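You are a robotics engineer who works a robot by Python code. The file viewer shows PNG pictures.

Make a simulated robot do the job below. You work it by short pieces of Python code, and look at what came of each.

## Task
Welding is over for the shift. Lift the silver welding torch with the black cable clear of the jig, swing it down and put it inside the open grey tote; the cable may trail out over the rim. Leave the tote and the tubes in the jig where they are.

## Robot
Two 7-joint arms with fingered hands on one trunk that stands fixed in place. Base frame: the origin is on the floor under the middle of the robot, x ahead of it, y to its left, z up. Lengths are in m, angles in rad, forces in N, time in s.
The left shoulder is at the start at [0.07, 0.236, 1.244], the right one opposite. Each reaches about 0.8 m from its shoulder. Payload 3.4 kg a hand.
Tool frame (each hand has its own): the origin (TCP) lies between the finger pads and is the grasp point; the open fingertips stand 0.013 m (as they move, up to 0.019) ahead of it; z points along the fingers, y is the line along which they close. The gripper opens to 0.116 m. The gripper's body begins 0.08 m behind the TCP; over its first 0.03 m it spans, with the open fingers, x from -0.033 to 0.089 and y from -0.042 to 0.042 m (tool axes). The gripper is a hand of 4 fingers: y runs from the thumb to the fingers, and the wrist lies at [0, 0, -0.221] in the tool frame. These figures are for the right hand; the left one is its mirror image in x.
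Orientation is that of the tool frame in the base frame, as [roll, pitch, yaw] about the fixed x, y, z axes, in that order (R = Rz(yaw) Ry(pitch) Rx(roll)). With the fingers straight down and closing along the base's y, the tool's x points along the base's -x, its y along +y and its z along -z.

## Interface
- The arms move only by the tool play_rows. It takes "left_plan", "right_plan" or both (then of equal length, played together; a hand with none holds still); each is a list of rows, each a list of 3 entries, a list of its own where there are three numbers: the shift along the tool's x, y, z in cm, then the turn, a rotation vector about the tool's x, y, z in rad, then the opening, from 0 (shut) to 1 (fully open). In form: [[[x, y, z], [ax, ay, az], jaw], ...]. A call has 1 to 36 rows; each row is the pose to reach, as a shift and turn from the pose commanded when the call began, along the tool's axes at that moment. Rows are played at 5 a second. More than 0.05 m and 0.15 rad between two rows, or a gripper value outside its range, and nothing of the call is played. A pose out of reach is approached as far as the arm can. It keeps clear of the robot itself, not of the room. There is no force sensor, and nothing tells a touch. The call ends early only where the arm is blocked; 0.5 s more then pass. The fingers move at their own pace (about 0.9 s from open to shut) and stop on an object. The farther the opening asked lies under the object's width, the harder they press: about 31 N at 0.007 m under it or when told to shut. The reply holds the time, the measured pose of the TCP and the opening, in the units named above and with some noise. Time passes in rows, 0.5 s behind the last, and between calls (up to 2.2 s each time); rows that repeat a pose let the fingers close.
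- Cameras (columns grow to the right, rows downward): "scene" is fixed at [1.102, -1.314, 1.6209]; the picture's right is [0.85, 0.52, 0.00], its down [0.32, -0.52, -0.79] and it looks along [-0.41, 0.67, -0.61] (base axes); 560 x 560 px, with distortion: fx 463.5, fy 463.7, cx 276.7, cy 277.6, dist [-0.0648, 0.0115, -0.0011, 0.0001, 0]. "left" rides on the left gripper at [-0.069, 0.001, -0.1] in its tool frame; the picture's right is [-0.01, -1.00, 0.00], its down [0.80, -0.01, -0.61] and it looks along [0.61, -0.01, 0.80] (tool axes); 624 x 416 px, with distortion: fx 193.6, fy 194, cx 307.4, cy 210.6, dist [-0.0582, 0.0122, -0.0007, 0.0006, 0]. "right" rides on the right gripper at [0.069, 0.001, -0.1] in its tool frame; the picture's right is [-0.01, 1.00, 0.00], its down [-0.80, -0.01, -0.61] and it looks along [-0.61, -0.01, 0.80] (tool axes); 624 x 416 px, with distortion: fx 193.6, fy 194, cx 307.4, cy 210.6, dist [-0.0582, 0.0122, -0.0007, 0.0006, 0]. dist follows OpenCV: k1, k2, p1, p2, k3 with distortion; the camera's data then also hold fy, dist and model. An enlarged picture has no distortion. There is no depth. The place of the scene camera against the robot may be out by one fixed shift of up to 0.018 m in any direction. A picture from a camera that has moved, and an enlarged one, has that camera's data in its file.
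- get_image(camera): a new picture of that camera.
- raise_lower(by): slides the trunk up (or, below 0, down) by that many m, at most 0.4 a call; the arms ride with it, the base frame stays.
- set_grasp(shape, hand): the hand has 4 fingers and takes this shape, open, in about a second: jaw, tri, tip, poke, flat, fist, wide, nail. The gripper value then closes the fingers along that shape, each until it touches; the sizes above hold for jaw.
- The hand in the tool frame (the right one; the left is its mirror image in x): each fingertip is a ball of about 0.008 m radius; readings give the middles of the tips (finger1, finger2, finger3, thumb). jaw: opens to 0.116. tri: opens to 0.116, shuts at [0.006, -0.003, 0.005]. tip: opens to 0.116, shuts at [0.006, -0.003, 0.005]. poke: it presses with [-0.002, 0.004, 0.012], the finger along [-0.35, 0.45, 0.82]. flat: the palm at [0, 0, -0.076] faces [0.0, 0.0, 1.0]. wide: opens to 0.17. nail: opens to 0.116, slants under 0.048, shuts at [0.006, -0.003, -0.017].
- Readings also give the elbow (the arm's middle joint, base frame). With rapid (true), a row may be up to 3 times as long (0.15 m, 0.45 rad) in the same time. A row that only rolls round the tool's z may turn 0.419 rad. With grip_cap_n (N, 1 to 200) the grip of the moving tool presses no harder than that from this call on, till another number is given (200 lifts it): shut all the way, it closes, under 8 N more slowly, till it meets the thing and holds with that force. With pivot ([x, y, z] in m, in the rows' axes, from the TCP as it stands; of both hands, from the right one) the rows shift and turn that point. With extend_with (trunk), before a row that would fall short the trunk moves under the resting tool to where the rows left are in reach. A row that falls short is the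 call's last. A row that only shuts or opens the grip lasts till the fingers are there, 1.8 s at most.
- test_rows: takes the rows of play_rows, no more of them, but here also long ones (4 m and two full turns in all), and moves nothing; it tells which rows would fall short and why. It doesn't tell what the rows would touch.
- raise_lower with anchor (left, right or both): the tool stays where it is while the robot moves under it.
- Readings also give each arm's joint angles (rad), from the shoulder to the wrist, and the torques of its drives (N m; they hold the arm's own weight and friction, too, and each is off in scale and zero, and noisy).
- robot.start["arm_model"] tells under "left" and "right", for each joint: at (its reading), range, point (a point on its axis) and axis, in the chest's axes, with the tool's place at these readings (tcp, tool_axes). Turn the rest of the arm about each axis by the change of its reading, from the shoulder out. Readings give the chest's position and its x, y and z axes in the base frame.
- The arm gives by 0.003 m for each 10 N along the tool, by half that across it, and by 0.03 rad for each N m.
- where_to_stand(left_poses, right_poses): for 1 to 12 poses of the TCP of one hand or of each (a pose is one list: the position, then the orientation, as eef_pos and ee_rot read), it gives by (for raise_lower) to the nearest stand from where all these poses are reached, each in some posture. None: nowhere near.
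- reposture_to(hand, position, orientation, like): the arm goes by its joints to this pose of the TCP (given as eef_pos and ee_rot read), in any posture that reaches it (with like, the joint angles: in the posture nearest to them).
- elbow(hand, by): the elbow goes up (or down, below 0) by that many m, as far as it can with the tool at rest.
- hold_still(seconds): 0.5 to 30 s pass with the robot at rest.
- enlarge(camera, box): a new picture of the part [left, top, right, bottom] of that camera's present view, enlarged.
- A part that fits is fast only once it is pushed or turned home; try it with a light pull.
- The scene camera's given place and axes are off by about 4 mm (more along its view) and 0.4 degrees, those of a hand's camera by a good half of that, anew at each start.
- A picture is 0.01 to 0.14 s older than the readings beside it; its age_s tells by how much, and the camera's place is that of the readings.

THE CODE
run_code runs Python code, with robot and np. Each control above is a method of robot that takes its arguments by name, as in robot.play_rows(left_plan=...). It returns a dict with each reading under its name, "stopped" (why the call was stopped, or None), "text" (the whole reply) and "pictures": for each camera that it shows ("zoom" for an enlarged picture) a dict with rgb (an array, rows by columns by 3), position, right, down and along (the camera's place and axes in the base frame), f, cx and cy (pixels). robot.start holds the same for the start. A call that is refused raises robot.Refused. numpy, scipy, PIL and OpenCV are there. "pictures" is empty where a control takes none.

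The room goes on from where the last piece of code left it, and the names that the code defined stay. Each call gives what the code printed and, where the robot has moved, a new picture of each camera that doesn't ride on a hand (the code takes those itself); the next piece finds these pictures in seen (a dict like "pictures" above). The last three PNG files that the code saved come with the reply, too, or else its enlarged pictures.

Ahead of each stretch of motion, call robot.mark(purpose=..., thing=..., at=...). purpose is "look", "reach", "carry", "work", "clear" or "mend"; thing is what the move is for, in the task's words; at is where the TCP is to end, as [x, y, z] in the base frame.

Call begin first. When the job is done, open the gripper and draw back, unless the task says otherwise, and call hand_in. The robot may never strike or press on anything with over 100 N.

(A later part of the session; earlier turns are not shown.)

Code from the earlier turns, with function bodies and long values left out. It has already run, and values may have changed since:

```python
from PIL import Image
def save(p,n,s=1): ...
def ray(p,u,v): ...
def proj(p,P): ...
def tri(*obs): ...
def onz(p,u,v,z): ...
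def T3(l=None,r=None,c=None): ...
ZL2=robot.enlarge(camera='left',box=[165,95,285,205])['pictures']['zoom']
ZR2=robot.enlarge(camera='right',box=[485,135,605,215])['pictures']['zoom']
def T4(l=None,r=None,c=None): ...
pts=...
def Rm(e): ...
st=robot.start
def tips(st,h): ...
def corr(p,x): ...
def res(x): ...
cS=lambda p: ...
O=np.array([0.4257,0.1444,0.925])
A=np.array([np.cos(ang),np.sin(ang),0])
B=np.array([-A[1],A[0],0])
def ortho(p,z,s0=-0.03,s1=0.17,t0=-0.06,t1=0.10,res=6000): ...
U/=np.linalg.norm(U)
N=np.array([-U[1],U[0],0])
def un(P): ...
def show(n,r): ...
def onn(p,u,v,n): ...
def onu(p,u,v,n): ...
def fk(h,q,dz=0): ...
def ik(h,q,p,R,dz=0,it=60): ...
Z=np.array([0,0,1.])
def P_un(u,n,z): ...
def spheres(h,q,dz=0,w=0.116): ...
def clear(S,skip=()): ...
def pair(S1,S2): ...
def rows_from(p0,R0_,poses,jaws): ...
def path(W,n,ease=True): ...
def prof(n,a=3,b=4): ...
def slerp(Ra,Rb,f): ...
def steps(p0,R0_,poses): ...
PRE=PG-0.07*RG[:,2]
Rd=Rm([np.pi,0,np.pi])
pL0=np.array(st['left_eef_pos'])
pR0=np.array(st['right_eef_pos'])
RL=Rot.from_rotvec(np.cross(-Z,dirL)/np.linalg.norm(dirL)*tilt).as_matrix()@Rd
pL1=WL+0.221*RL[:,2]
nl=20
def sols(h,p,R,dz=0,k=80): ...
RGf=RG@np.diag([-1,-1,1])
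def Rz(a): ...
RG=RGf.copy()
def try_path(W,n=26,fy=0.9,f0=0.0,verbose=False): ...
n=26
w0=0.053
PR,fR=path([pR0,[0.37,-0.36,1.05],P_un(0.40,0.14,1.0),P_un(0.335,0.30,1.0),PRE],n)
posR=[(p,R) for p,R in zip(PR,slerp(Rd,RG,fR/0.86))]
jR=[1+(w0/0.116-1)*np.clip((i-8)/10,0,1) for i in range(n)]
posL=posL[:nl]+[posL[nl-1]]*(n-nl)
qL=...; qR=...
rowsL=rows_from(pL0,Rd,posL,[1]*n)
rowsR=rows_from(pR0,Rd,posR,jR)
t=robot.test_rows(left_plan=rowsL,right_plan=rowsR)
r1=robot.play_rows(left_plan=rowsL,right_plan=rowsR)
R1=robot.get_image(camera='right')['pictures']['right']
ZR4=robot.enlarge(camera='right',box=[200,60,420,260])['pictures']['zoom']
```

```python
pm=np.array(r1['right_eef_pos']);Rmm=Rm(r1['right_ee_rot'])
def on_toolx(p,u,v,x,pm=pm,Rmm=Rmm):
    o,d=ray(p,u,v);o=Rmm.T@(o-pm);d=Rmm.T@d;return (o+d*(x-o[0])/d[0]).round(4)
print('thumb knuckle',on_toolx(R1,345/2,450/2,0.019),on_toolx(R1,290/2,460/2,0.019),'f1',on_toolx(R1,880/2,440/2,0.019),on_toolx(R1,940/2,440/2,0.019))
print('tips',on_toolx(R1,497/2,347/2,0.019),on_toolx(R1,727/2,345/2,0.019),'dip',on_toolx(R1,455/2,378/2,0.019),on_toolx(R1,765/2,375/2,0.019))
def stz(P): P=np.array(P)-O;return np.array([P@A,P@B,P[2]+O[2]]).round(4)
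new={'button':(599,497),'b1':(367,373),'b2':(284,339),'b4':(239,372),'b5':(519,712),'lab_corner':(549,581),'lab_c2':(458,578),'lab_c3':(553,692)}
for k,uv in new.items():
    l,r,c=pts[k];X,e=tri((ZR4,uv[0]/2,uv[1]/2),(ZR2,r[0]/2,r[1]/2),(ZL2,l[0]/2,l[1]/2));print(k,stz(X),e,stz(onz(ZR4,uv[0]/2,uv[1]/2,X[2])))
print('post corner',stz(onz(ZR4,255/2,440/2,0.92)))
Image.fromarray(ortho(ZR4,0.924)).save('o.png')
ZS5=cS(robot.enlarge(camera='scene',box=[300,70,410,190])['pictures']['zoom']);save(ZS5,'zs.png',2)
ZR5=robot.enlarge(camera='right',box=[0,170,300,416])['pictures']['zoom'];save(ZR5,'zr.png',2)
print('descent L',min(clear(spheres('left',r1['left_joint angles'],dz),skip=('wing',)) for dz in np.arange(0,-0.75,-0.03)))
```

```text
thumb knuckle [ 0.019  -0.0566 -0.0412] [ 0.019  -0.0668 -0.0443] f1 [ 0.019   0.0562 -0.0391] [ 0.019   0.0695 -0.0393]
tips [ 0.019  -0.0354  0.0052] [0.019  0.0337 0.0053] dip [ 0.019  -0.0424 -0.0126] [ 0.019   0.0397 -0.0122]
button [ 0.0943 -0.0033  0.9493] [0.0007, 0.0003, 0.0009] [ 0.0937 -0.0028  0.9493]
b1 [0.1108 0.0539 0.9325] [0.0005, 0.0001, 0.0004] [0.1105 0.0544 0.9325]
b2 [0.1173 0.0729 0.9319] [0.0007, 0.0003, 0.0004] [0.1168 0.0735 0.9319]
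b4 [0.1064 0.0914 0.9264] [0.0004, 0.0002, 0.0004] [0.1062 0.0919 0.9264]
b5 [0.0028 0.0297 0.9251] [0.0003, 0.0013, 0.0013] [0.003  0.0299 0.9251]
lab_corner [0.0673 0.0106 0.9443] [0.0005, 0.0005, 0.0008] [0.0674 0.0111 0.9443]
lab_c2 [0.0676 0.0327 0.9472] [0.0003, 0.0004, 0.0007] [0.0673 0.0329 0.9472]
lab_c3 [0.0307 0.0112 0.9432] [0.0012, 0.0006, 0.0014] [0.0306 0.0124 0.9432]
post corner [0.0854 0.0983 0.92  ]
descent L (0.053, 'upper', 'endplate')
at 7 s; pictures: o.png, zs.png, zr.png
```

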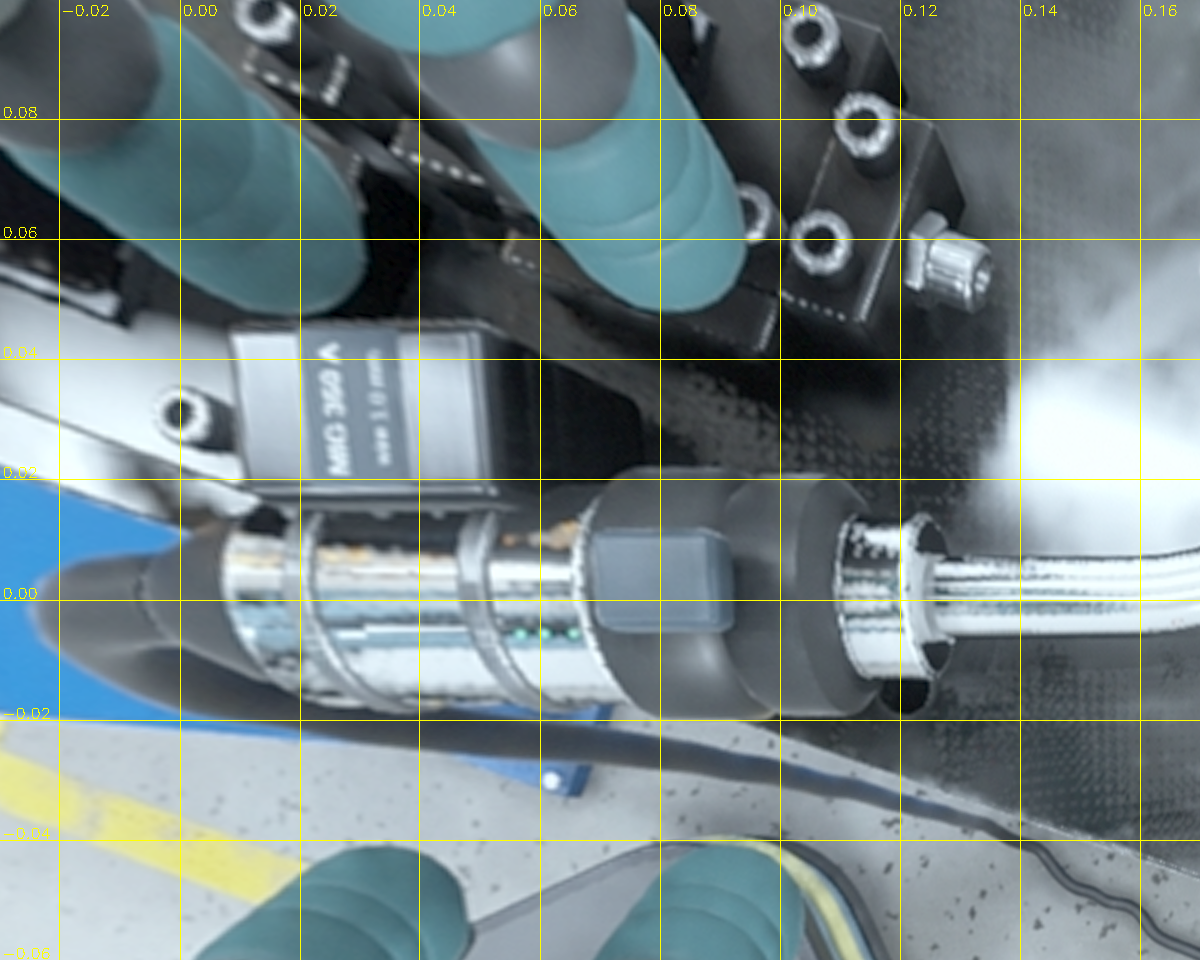

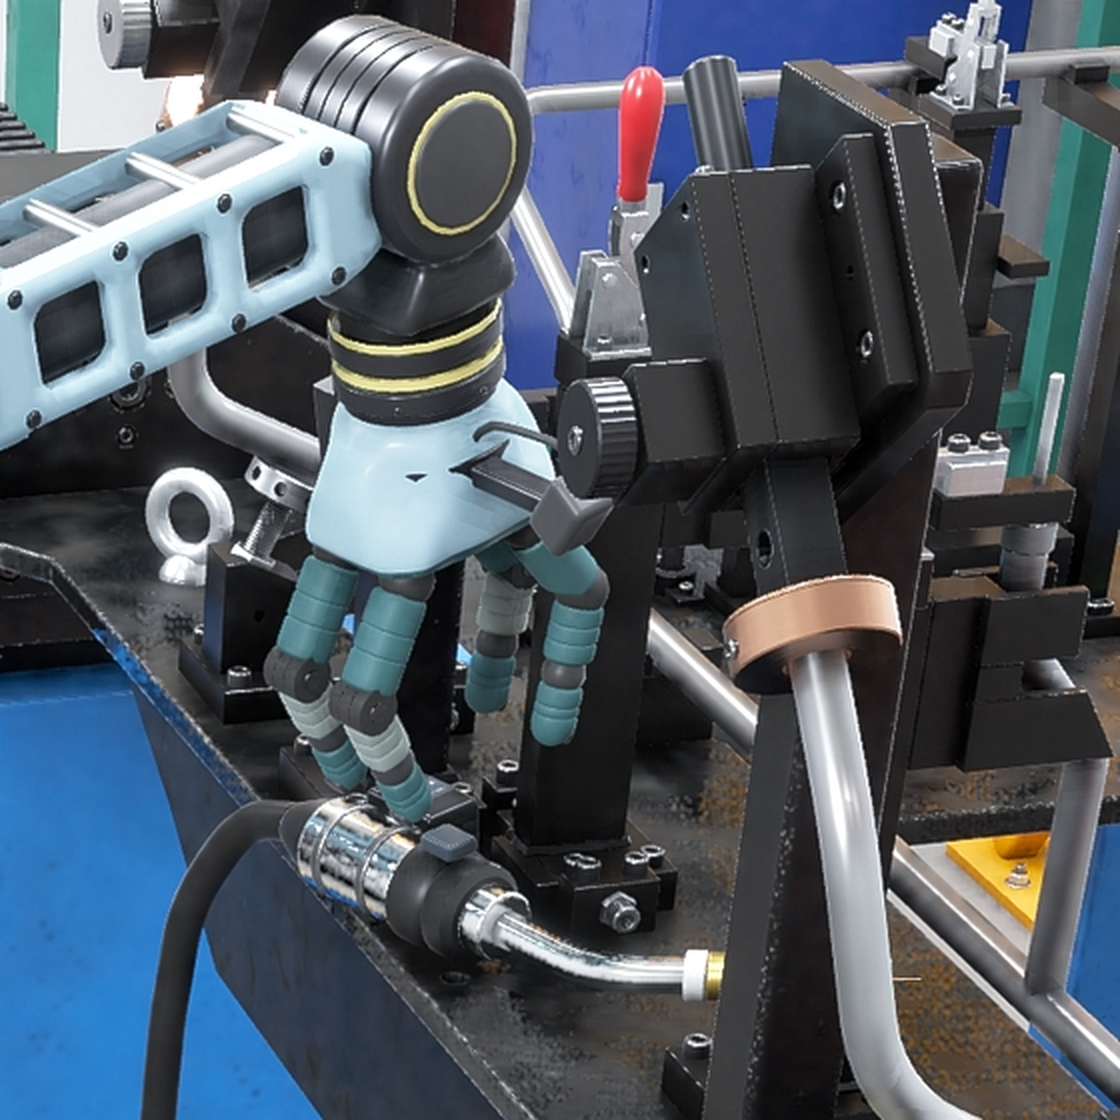

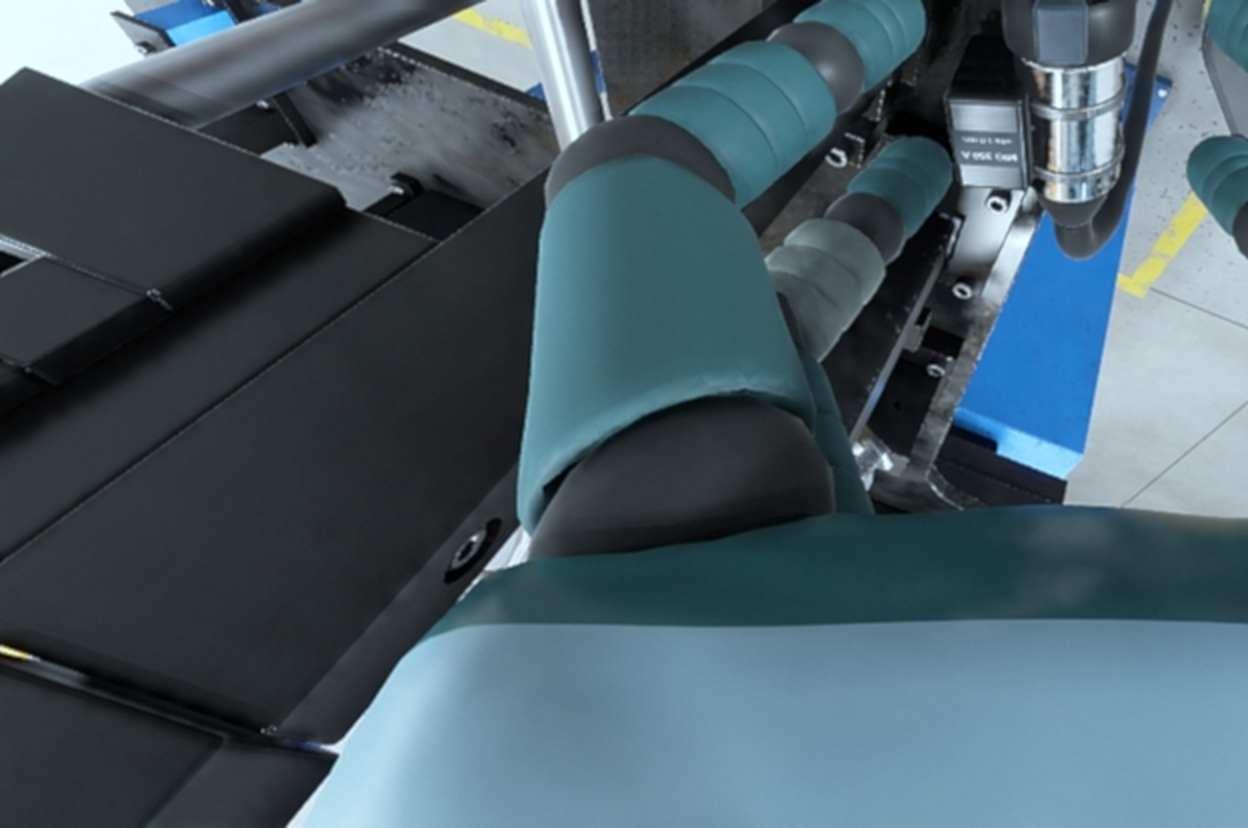

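```python
tl_=np.radians(15)
RG2=np.c_[A,-(B*np.cos(tl_)+Z*np.sin(tl_)),-Z*np.cos(tl_)+B*np.sin(tl_)]
PG2=O+0.102*A-0.0012*B;PG2[2]=0.9255
rr=robot.get_image(camera='right')
pm=(np.array(r1['right_eef_pos'])+np.array(rr.get('right_eef_pos',r1['right_eef_pos'])))/2
print(stz(pm),stz(PG2))
f=np.array([0.14,0.38,0.64,0.85,0.96,1.0])
poses=[]
for x,R in zip(f,slerp(RG,RG2,f/0.64)):
    p=pm+(PG2-pm)*x
    p=p+A*((PG2-p)@A)*min(1,x/0.38)
    poses.append((p,R))
poses+=[poses[-1]]*2
rows=rows_from(pm,RG,poses,[w0/0.116]*6+[0,0])
print(rows)
robot.mark(purpose='reach',thing='silver welding torch',at=PG2.round(3).tolist())
r2=robot.play_rows(right_plan=rows);print(r2['text'])
print(stz(r2['right_eef_pos']))
R2=robot.get_image(camera='right')['pictures']['right'];save(R2,'r1.png',2)
ZS6=cS(robot.enlarge(camera='scene',box=[305,120,385,200])['pictures']['zoom']);save(ZS6,'zs.png',2)
```

```text
[ 0.099  -0.015   0.9924] [ 0.102  -0.0012  0.9255]
[[[0.136, 0.006, 0.956], [0.01145, 0.0, 0.0], 0.4569], [[0.298, 0.016, 2.596], [0.03109, 0.0, 0.0], 0.4569], [[0.298, 0.027, 4.372], [0.05236, 0.0, 0.0], 0.4569], [[0.298, 0.036, 5.806], [0.05236, 0.0, 0.0], 0.4569], [[0.298, 0.04, 6.557], [0.05236, 0.0, 0.0], 0.4569], [[0.298, 0.042, 6.831], [0.05236, 0.0, 0.0], 0.4569], [[0.298, 0.042, 6.831], [0.05236, 0.0, 0.0], 0.0], [[0.298, 0.042, 6.831], [0.05236, 0.0, 0.0], 0.0]]
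time_s: 10.0
left_eef_pos: [0.3563, -0.1197, 1.5924]
left_ee_rot: [-2.473, 0.607, -2.922]
left_grip_width: 0.1157
left_shape: jaw
left_fingertips: [[-0.0194, 0.0661, 0.005], [0.0193, 0.0662, 0.005], [0.0199, -0.0651, 0.0048], [-0.0187, -0.0659, 0.0053]]
left_joint angles: [2.754, -0.164, -1.306, 0.548, -1.114, 1.644, -0.466]
left_joint torques: [3.42, 4.58, 2.34, -2.38, -0.31, -0.67, 0.02]
left_elbow: [0.162, 0.1631, 1.4902]
right_eef_pos: [0.5178, 0.0996, 0.9269]
right_ee_rot: [-2.885, 0.002, -0.427]
right_grip_width: 0.0278
right_shape: jaw
right_fingertips: [[0.0188, 0.0195, 0.0042], [-0.0188, 0.0248, 0.0043], [-0.0195, -0.0246, 0.004], [0.02, -0.0172, 0.0028]]
right_joint angles: [1.114, -0.023, -1.239, 1.127, -2.105, 1.395, -0.093]
right_joint torques: [10.15, -3.62, 3.2, 2.82, -0.01, -0.16, 0.13]
right_elbow: [0.319, -0.2022, 1.1332]
right joints allow a turn about the tool's z of: [3.316, -2.967]
trunk travel left (down, up): [-0.751, 0.189]
chest position: [0.0036, 0.0003, 1.244]
chest axes: [[1.0, 0.0, -0.0027], [0.0, 1.0, -0.0001], [0.0027, 0.0001, 1.0]]
[ 0.1024 -0.0022  0.9269]
at 10 s; pictures: scene, r1.png, zs.png
```

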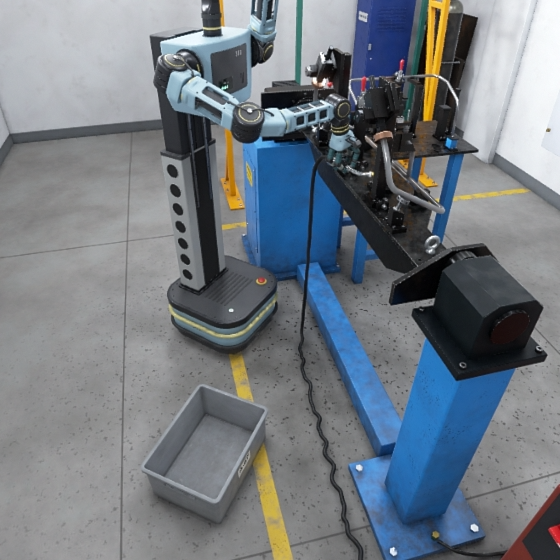

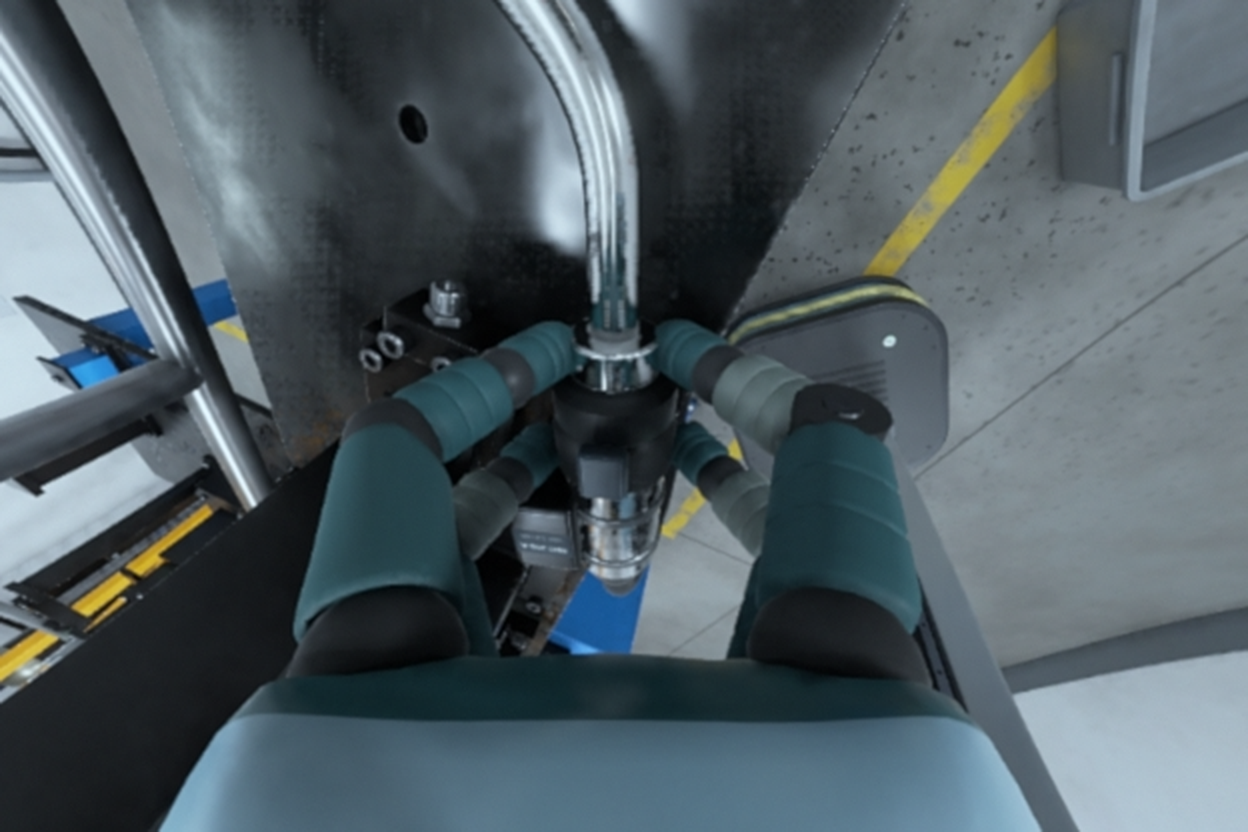

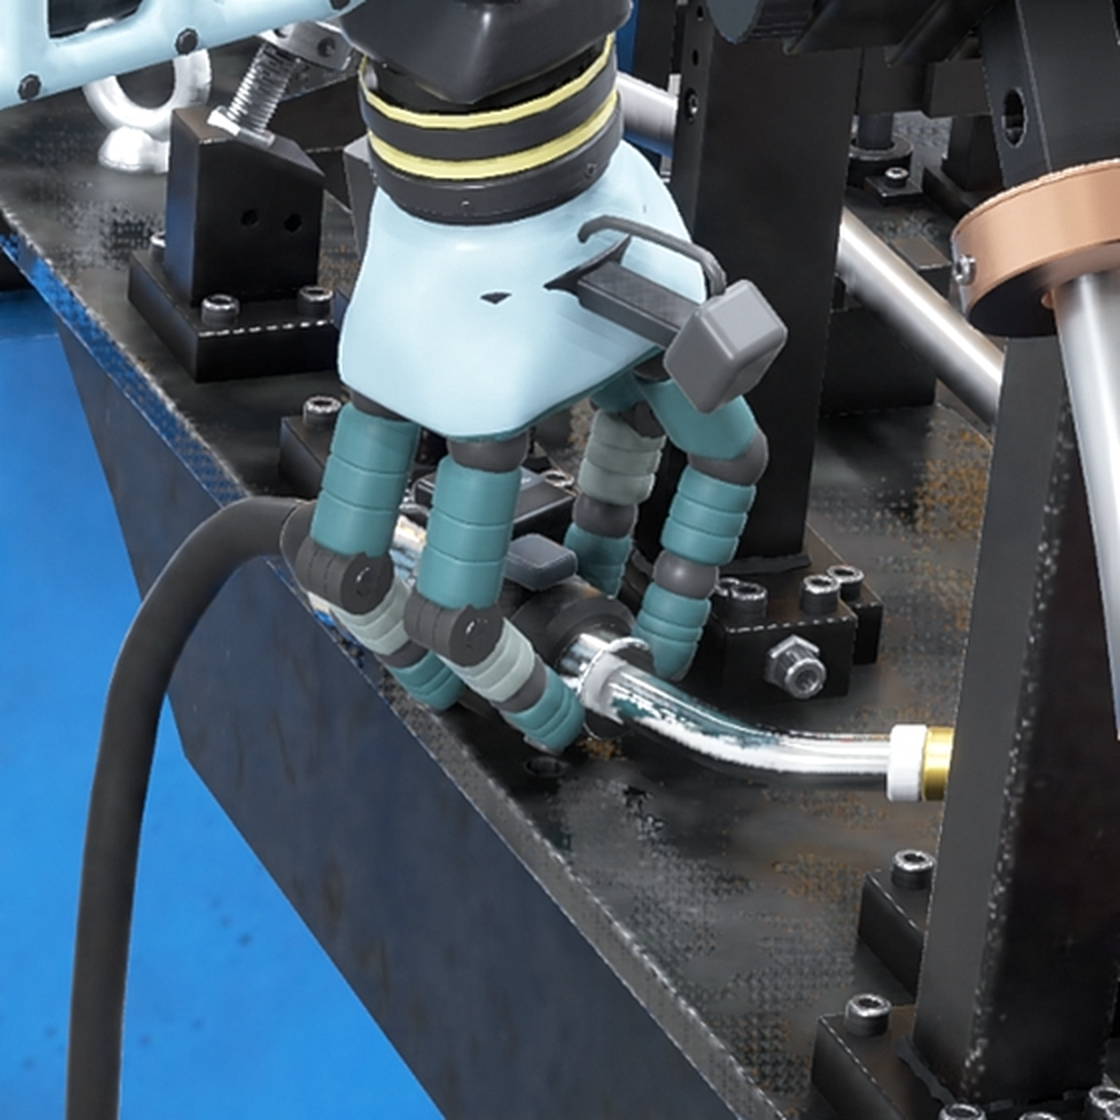

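```python
cur=(PG2.copy(),RG2.copy())
PU=PG2+0.05*Z-0.016*N-0.004*U
f=np.array([0.08,0.24,0.46,0.70,0.90,1.0])
poses=[(PG2+0.05*Z*x+(-0.016*N-0.004*U)*x**1.5,RG2) for x in f]
rows=rows_from(*cur,poses,[0]*len(f))
robot.mark(purpose='carry',thing='silver welding torch',at=PU.round(3).tolist())
r3=robot.play_rows(right_plan=rows);print(r3['text']);cur=(PU,RG2)
R3=robot.get_image(camera='right')['pictures']['right'];save(R3,'r1.png',2)
ZS7=cS(robot.enlarge(camera='scene',box=[300,110,400,210])['pictures']['zoom']);save(ZS7,'zs.png',2)
```

```text
time_s: 11.9
left_eef_pos: [0.3559, -0.1202, 1.5925]
left_ee_rot: [-2.475, 0.61, -2.922]
left_grip_width: 0.1157
left_shape: jaw
left_fingertips: [[-0.0194, 0.0661, 0.005], [0.0193, 0.0662, 0.005], [0.0199, -0.0651, 0.0048], [-0.0187, -0.0659, 0.0053]]
left_joint angles: [2.754, -0.164, -1.306, 0.548, -1.114, 1.642, -0.466]
left_joint torques: [3.43, 4.21, 2.19, -2.41, -0.28, -0.67, -0.03]
left_elbow: [0.162, 0.1631, 1.4902]
right_eef_pos: [0.5043, 0.09, 0.977]
right_ee_rot: [-2.883, 0.001, -0.427]
right_grip_width: 0.0021
right_shape: jaw
right_fingertips: [[0.0192, 0.0072, 0.0056], [-0.0183, 0.0096, 0.0033], [-0.0183, -0.0095, 0.0038], [0.0185, -0.0083, 0.0037]]
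right_joint angles: [1.166, 0.045, -1.201, 1.299, -2.061, 1.51, -0.014]
right_joint torques: [10.14, -3.28, 3.27, 2.36, 0.16, -0.12, 0.08]
right_elbow: [0.3247, -0.2225, 1.1434]
right joints allow a turn about the tool's z of: [3.316, -2.967]
trunk travel left (down, up): [-0.751, 0.189]
chest position: [0.0031, -0.0001, 1.2441]
chest axes: [[1.0, 0.0, -0.0022], [0.0, 1.0, 0.0001], [0.0022, -0.0001, 1.0]]
at 12 s; pictures: scene, r1.png, zs.png
```

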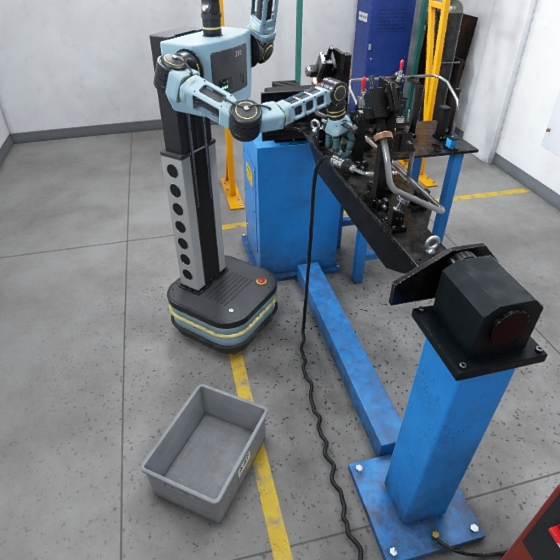

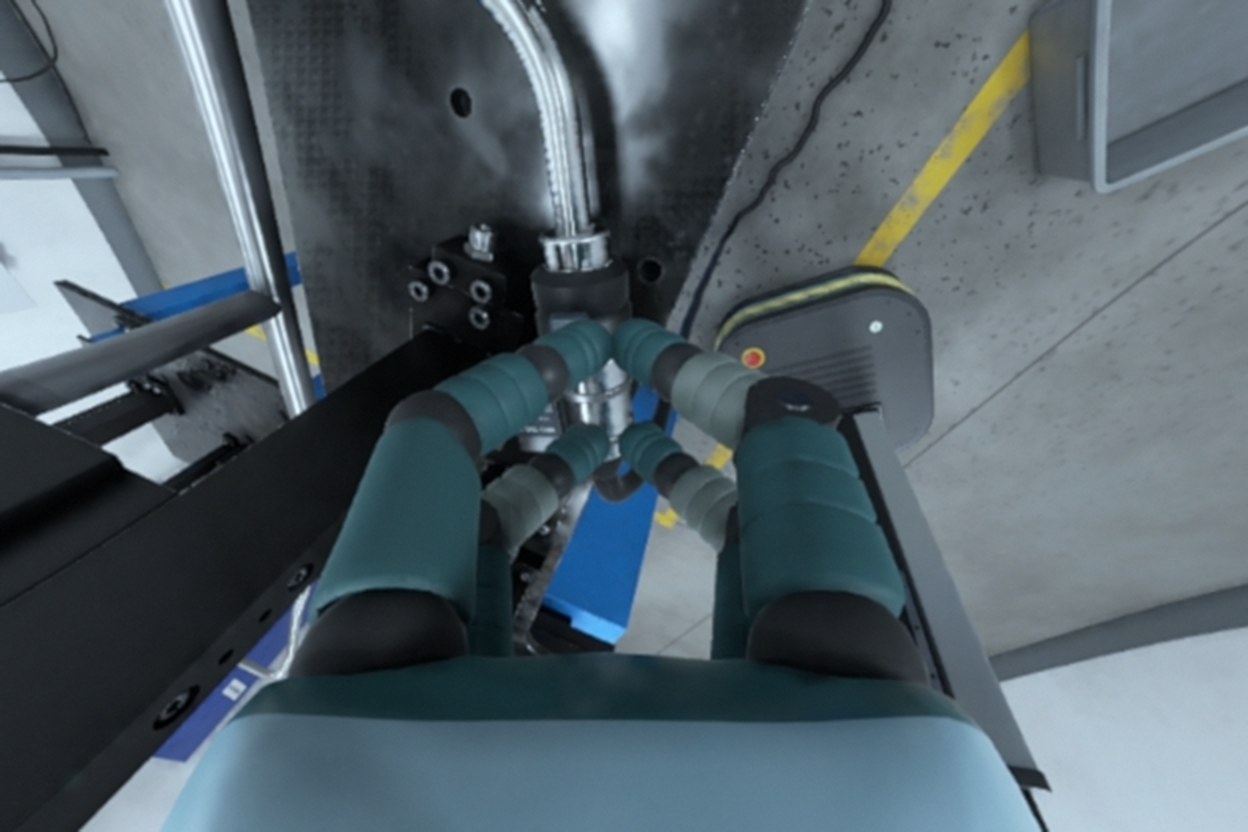

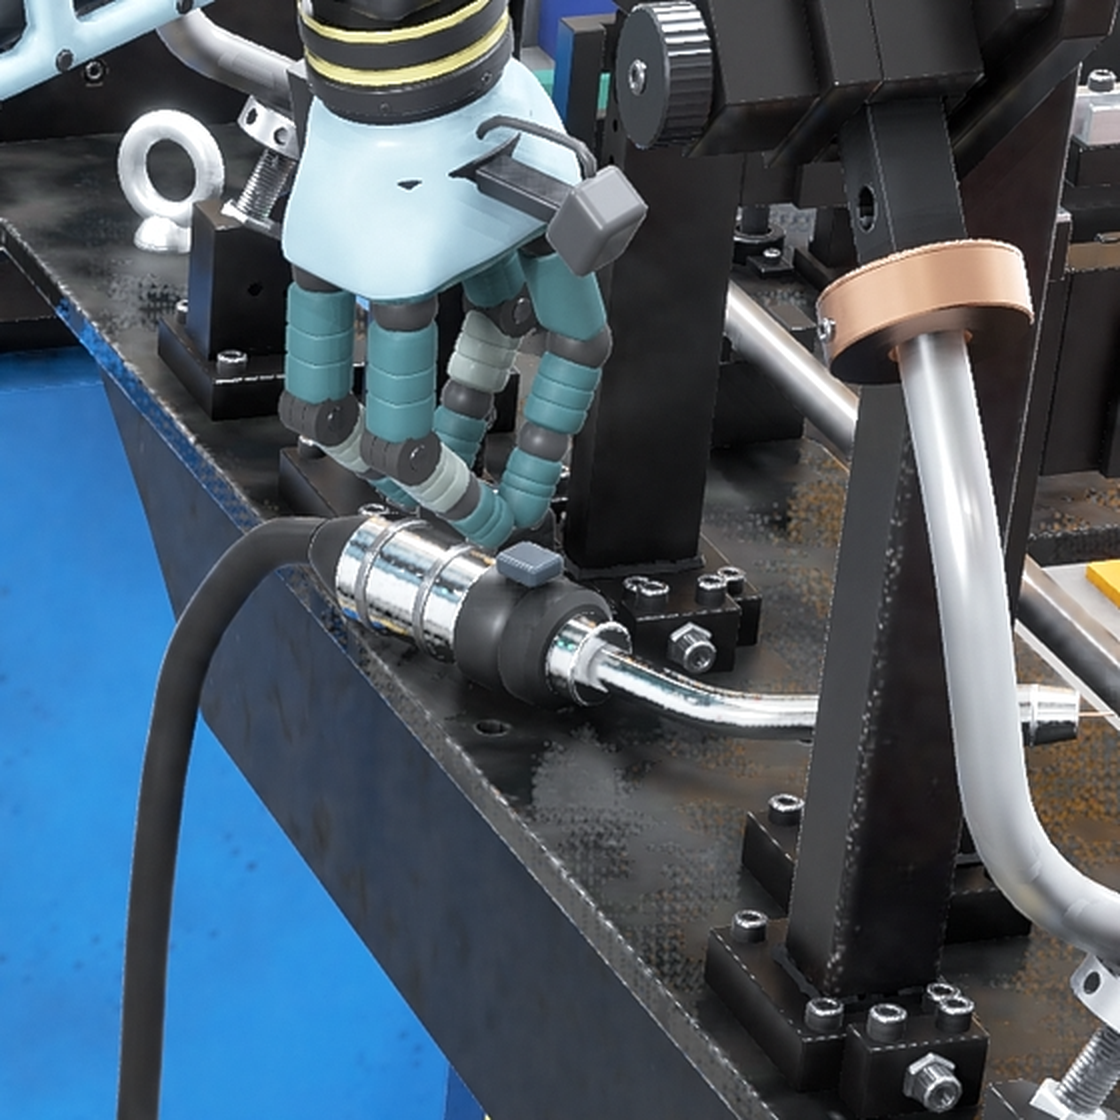

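```python
ZR6=robot.enlarge(camera='right',box=[200,60,420,260])['pictures']['zoom'];save(ZR6,'zr.png',2)
ZS8=cS(robot.enlarge(camera='scene',box=[322,140,372,190])['pictures']['zoom']);save(ZS8,'zs.png',2)
Image.fromarray(ortho(ZR6,0.924,s0=-0.02,s1=0.18)).save('o.png')
```

```text
at 12 s; pictures: zr.png, zs.png, o.png
```

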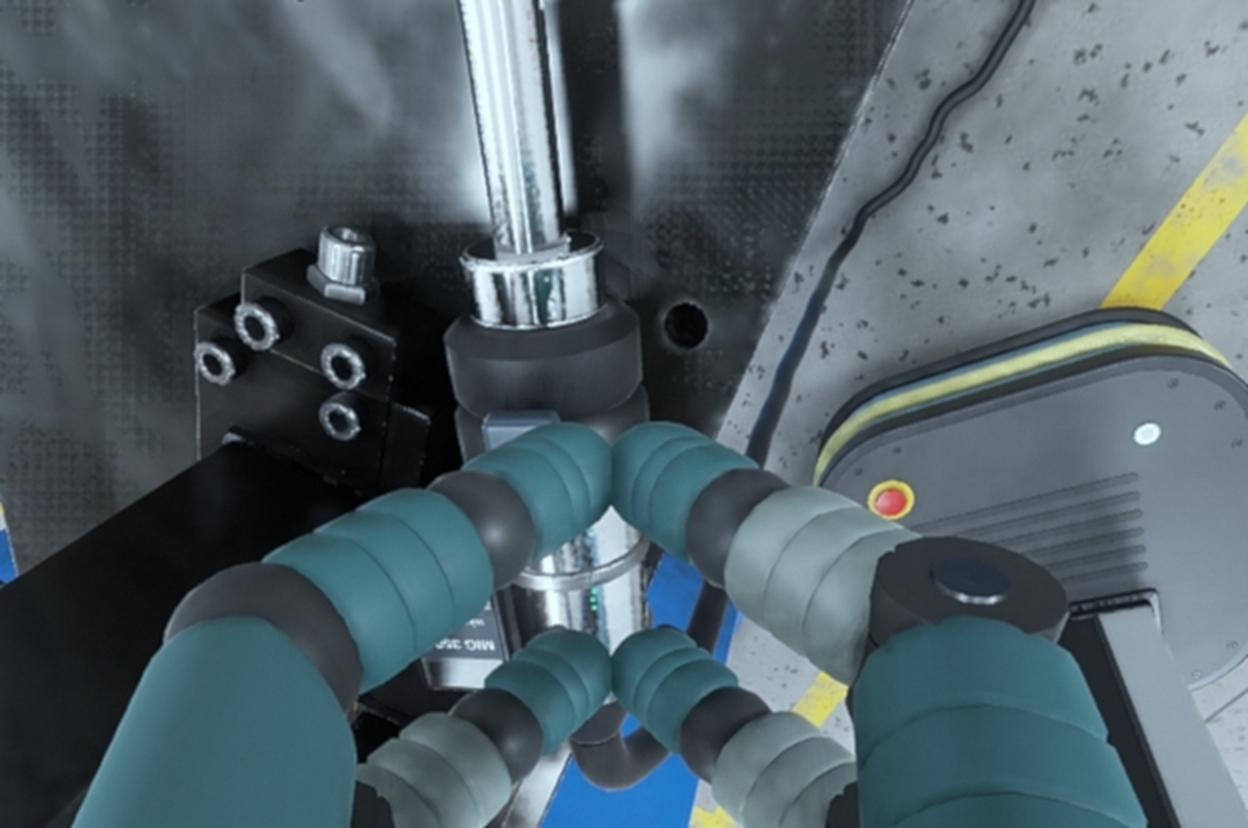

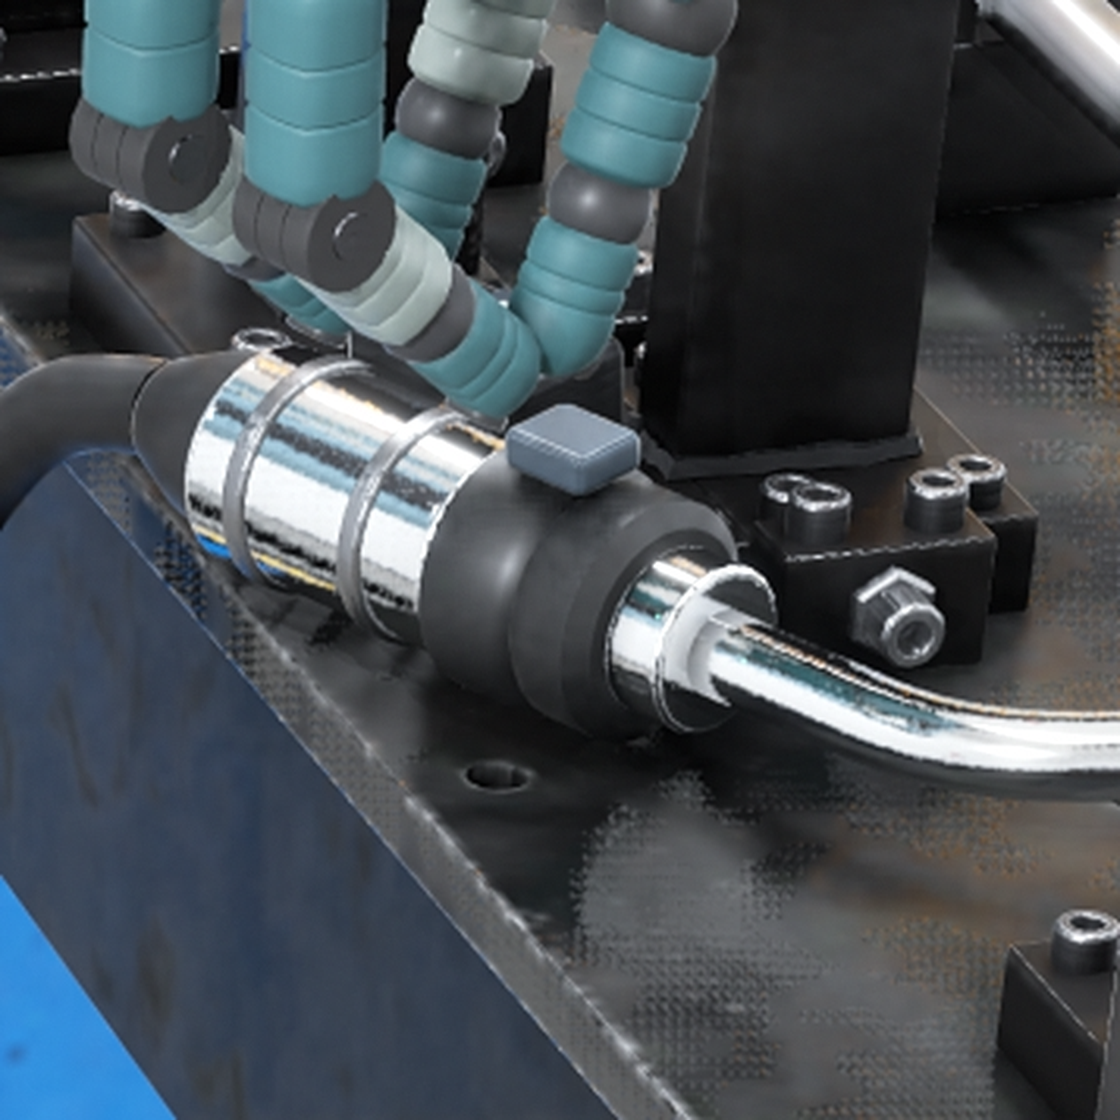

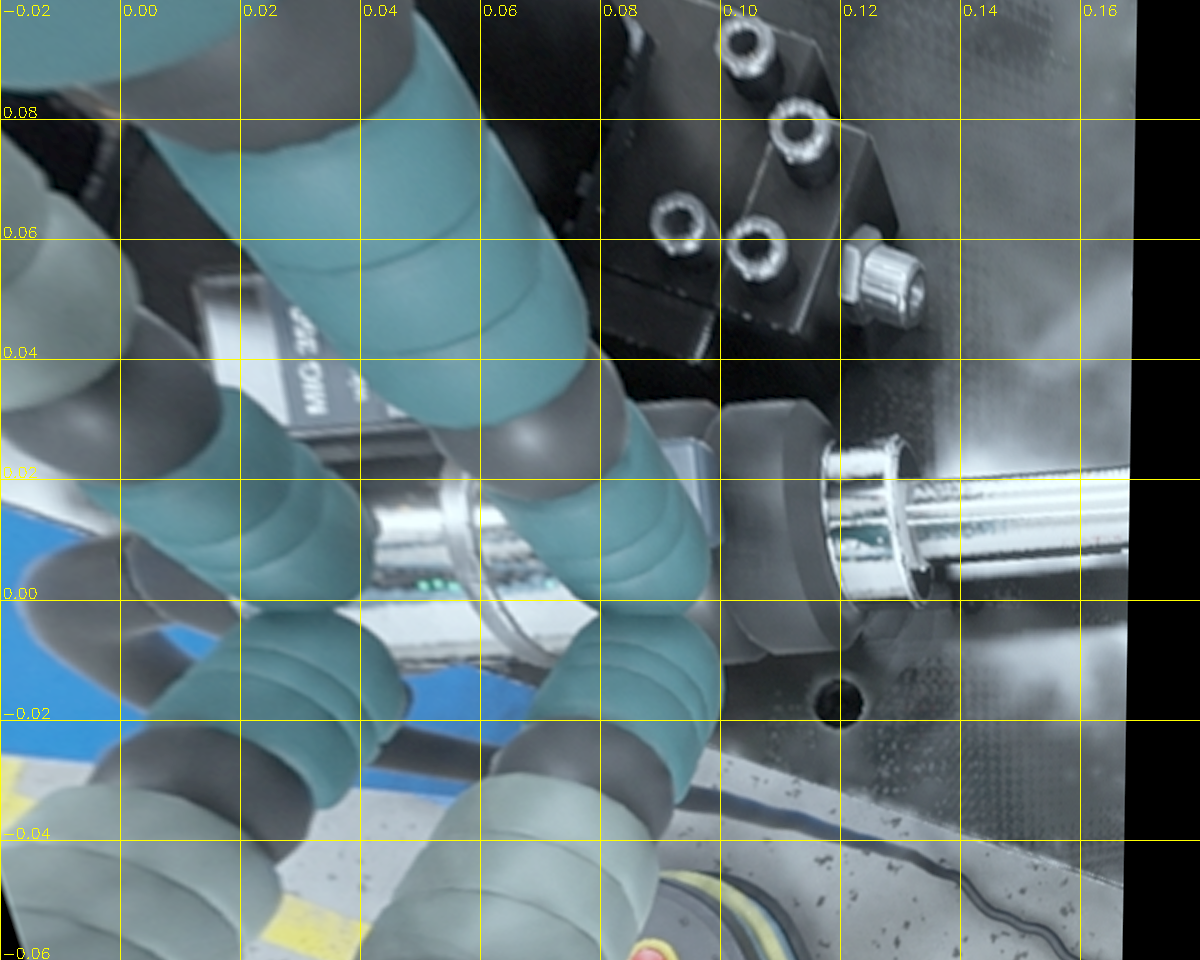

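```python
def pose(s_,t_,z_,yaw,tilt):
    a=Rz(np.radians(yaw))@A;b=Rz(np.radians(yaw))@B;k=np.radians(tilt)
    R=np.c_[a,-(b*np.cos(k)+Z*np.sin(k)),-Z*np.cos(k)+b*np.sin(k)]
    p=O+s_*A+t_*B;p[2]=z_
    return p,R
print('button corner',stz(tri((ZR6,486/2,415/2),(ZS8,640/2,432/2))[0]),'collar',stz(tri((ZR6,532/2,250/2),(ZS8,712/2,645/2))[0]),'exit',stz(tri((ZR6,598/2,728/2),(ZS8,160/2,395/2))[0]))
print('cmd vs meas',stz(cur[0]),stz(r3['right_eef_pos']))
p1,R1_=pose(0.110,0.0105,0.9275,4.2,20)
pre=p1-0.045*R1_[:,2]
Rs=slerp(cur[1],R1_,np.array([0.5,1]))
poses=[((cur[0]+pre)/2,Rs[0]),(pre,R1_)]+[(p1-d*R1_[:,2],R1_) for d in(0.034,0.02,0.009,0.002,0,0,0)]
jw=[0.049/0.116]*7+[0,0]
rows=rows_from(*cur,poses,jw)
robot.mark(purpose='mend',thing='silver welding torch',at=p1.round(3).tolist())
r4=robot.play_rows(right_plan=rows,grip_cap_n=15);cur=(p1,R1_)
def rep(r):
    print('\n'.join(l for l in r['text'].split('\n') if not l.startswith(('left_','chest','right_shape','left j'))));print('stopped',r['stopped'],'stz',stz(r['right_eef_pos']))
rep(r4)
R4=robot.get_image(camera='right')['pictures']['right'];save(R4,'r1.png',2)
ZS9=cS(robot.enlarge(camera='scene',box=[315,130,380,195])['pictures']['zoom']);save(ZS9,'zs.png',2)
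```

```text
button corner [0.1108 0.0129 0.9524] collar [0.1321 0.0124 0.9252] exit [0.0094 0.002  0.9247]
cmd vs meas [ 0.0931 -0.0151  0.9755] [ 0.0941 -0.0166  0.977 ]
time_s: 15.7
right_eef_pos: [0.5304, 0.1066, 0.9297]
right_ee_rot: [-2.793, -0.001, -0.362]
right_grip_width: 0.0254
right_fingertips: [[0.0187, 0.0194, 0.0046], [-0.0189, 0.0251, 0.0054], [-0.0197, -0.0249, 0.0047], [0.0183, -0.0182, 0.0046]]
right_joint angles: [1.105, -0.002, -1.223, 1.114, -2.072, 1.304, -0.206]
right_joint torques: [10.04, -3.18, 3.05, 3.23, 0.17, -0.22, 0.15]
right_elbow: [0.316, -0.2059, 1.1281]
right joints allow a turn about the tool's z of: [3.491, -2.793]
trunk travel left (down, up): [-0.751, 0.189]
stopped None stz [0.1109 0.0094 0.9297]
at 16 s; pictures: scene, r1.png, zs.png
```

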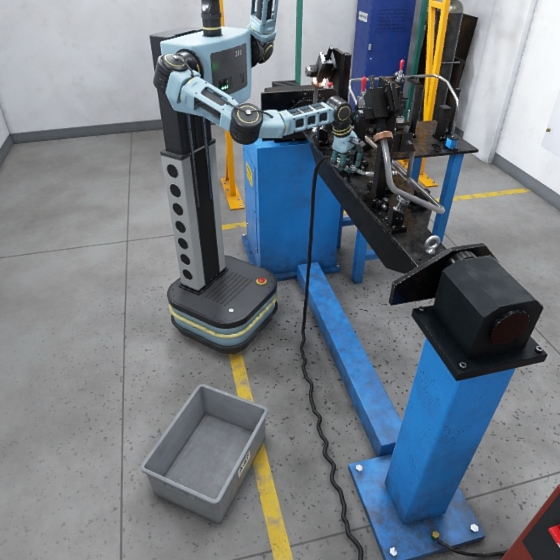

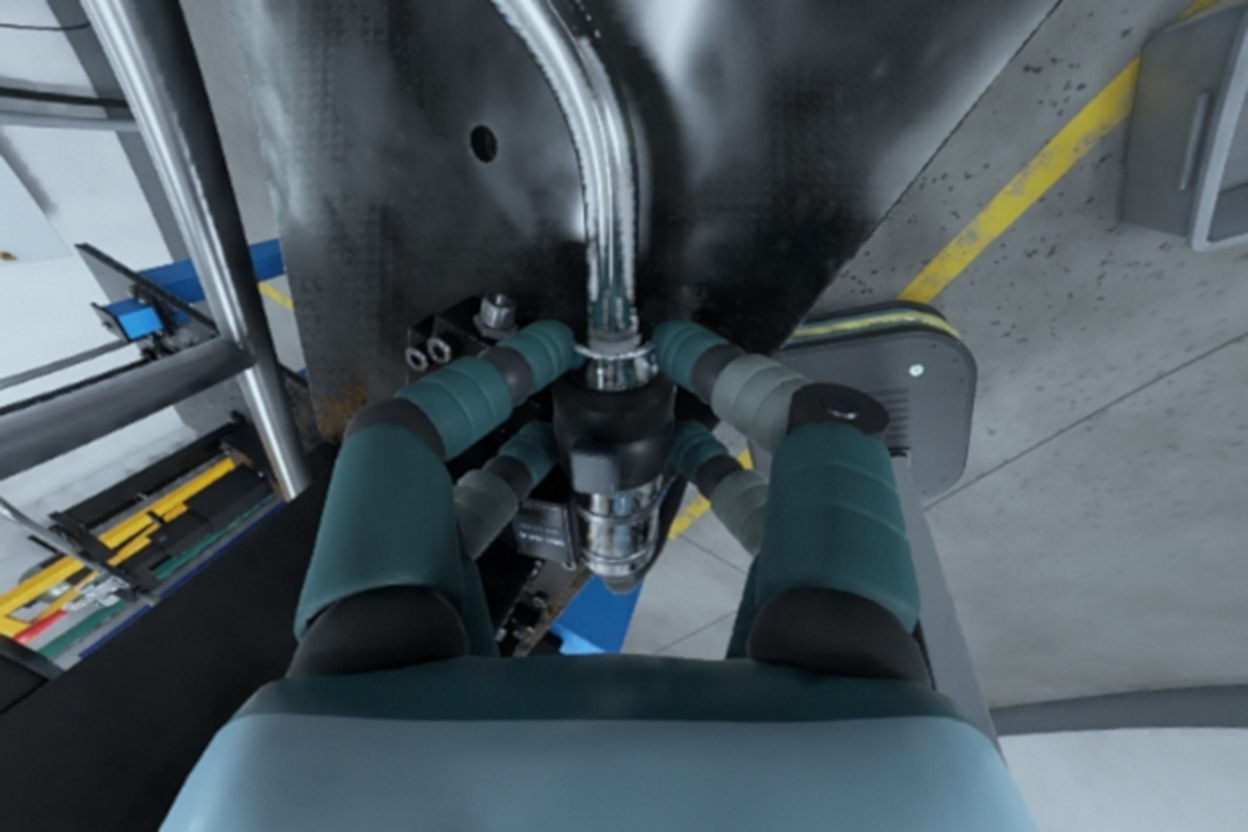

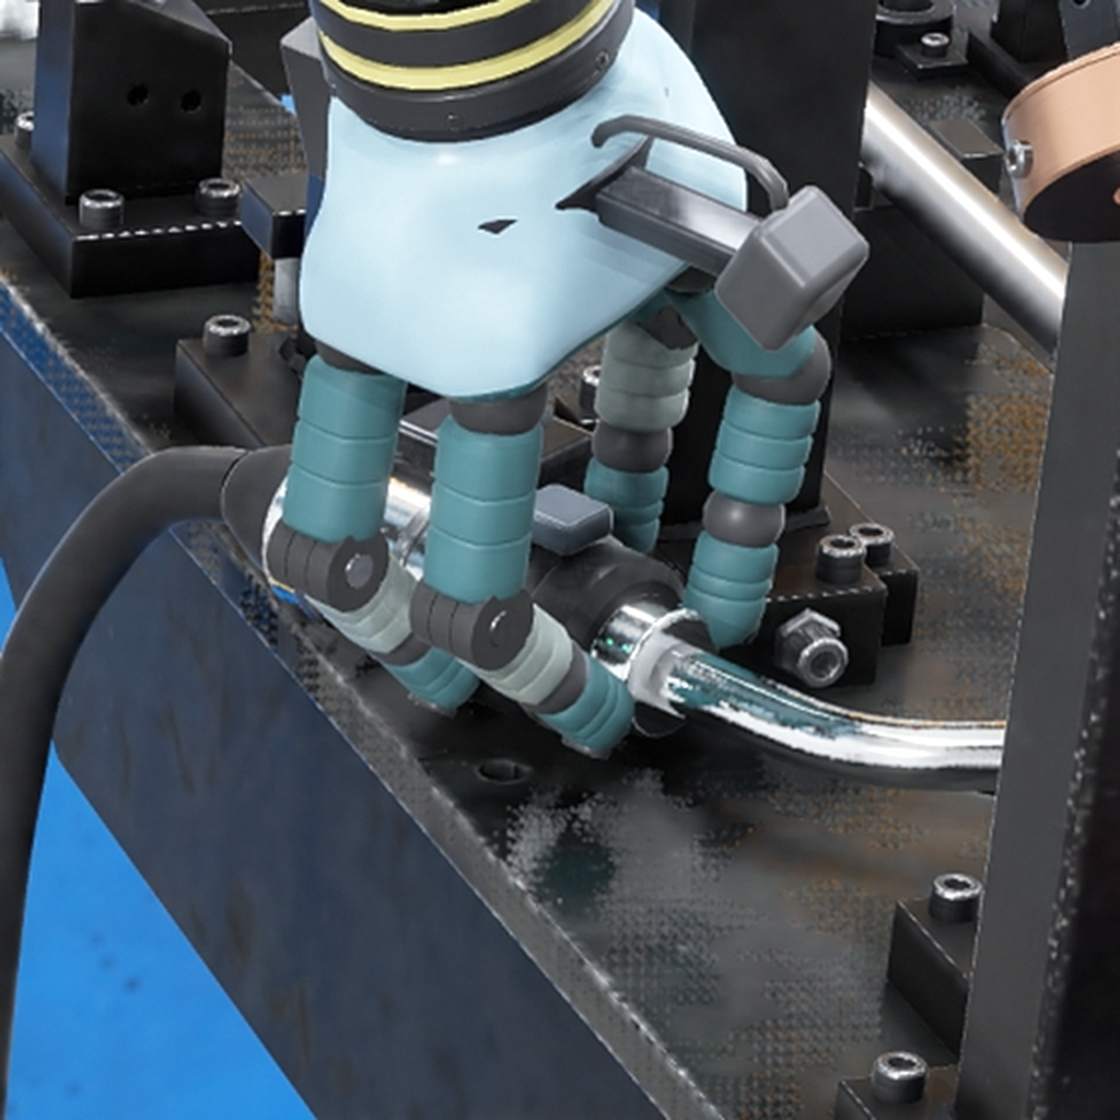

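```python
f=[0.1,0.32,0.6,0.86,1.0]
poses=[pose(0.110-0.002*x,0.0105-0.018*x,0.9275-0.0005*x,4.2-2.7*x,20) for x in f]
rows=rows_from(*cur,poses,[0]*5)
robot.mark(purpose='mend',thing='silver welding torch',at=poses[-1][0].round(3).tolist())
r5=robot.play_rows(right_plan=rows);cur=poses[-1];rep(r5)
R5=robot.get_image(camera='right')['pictures']['right'];save(R5,'r1.png',2)
ZS10=cS(robot.enlarge(camera='scene',box=[315,130,380,195])['pictures']['zoom']);save(ZS10,'zs.png',2)
ZR7=robot.enlarge(camera='right',box=[180,100,440,330])['pictures']['zoom']
Image.fromarray(ortho(ZR7,0.925,s0=-0.02,s1=0.18)).save('o.png')
```

```text
time_s: 17.3
right_eef_pos: [0.5221, 0.0934, 0.9292]
right_ee_rot: [-2.79, 0.0, -0.413]
right_grip_width: 0.0258
right_fingertips: [[0.0187, 0.0194, 0.0046], [-0.0189, 0.0251, 0.0054], [-0.0188, -0.0259, 0.0041], [0.0183, -0.0182, 0.0046]]
right_joint angles: [1.058, 0.068, -1.197, 1.244, -2.126, 1.333, -0.119]
right_joint torques: [9.78, -1.52, 2.6, 3.36, -0.04, 0.41, -0.06]
right_elbow: [0.3131, -0.2303, 1.1184]
right joints allow a turn about the tool's z of: [3.491, -2.967]
trunk travel left (down, up): [-0.751, 0.189]
stopped None stz [ 0.1089 -0.0061  0.9292]
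at 17 s; pictures: scene, r1.png, zs.png, o.png
```

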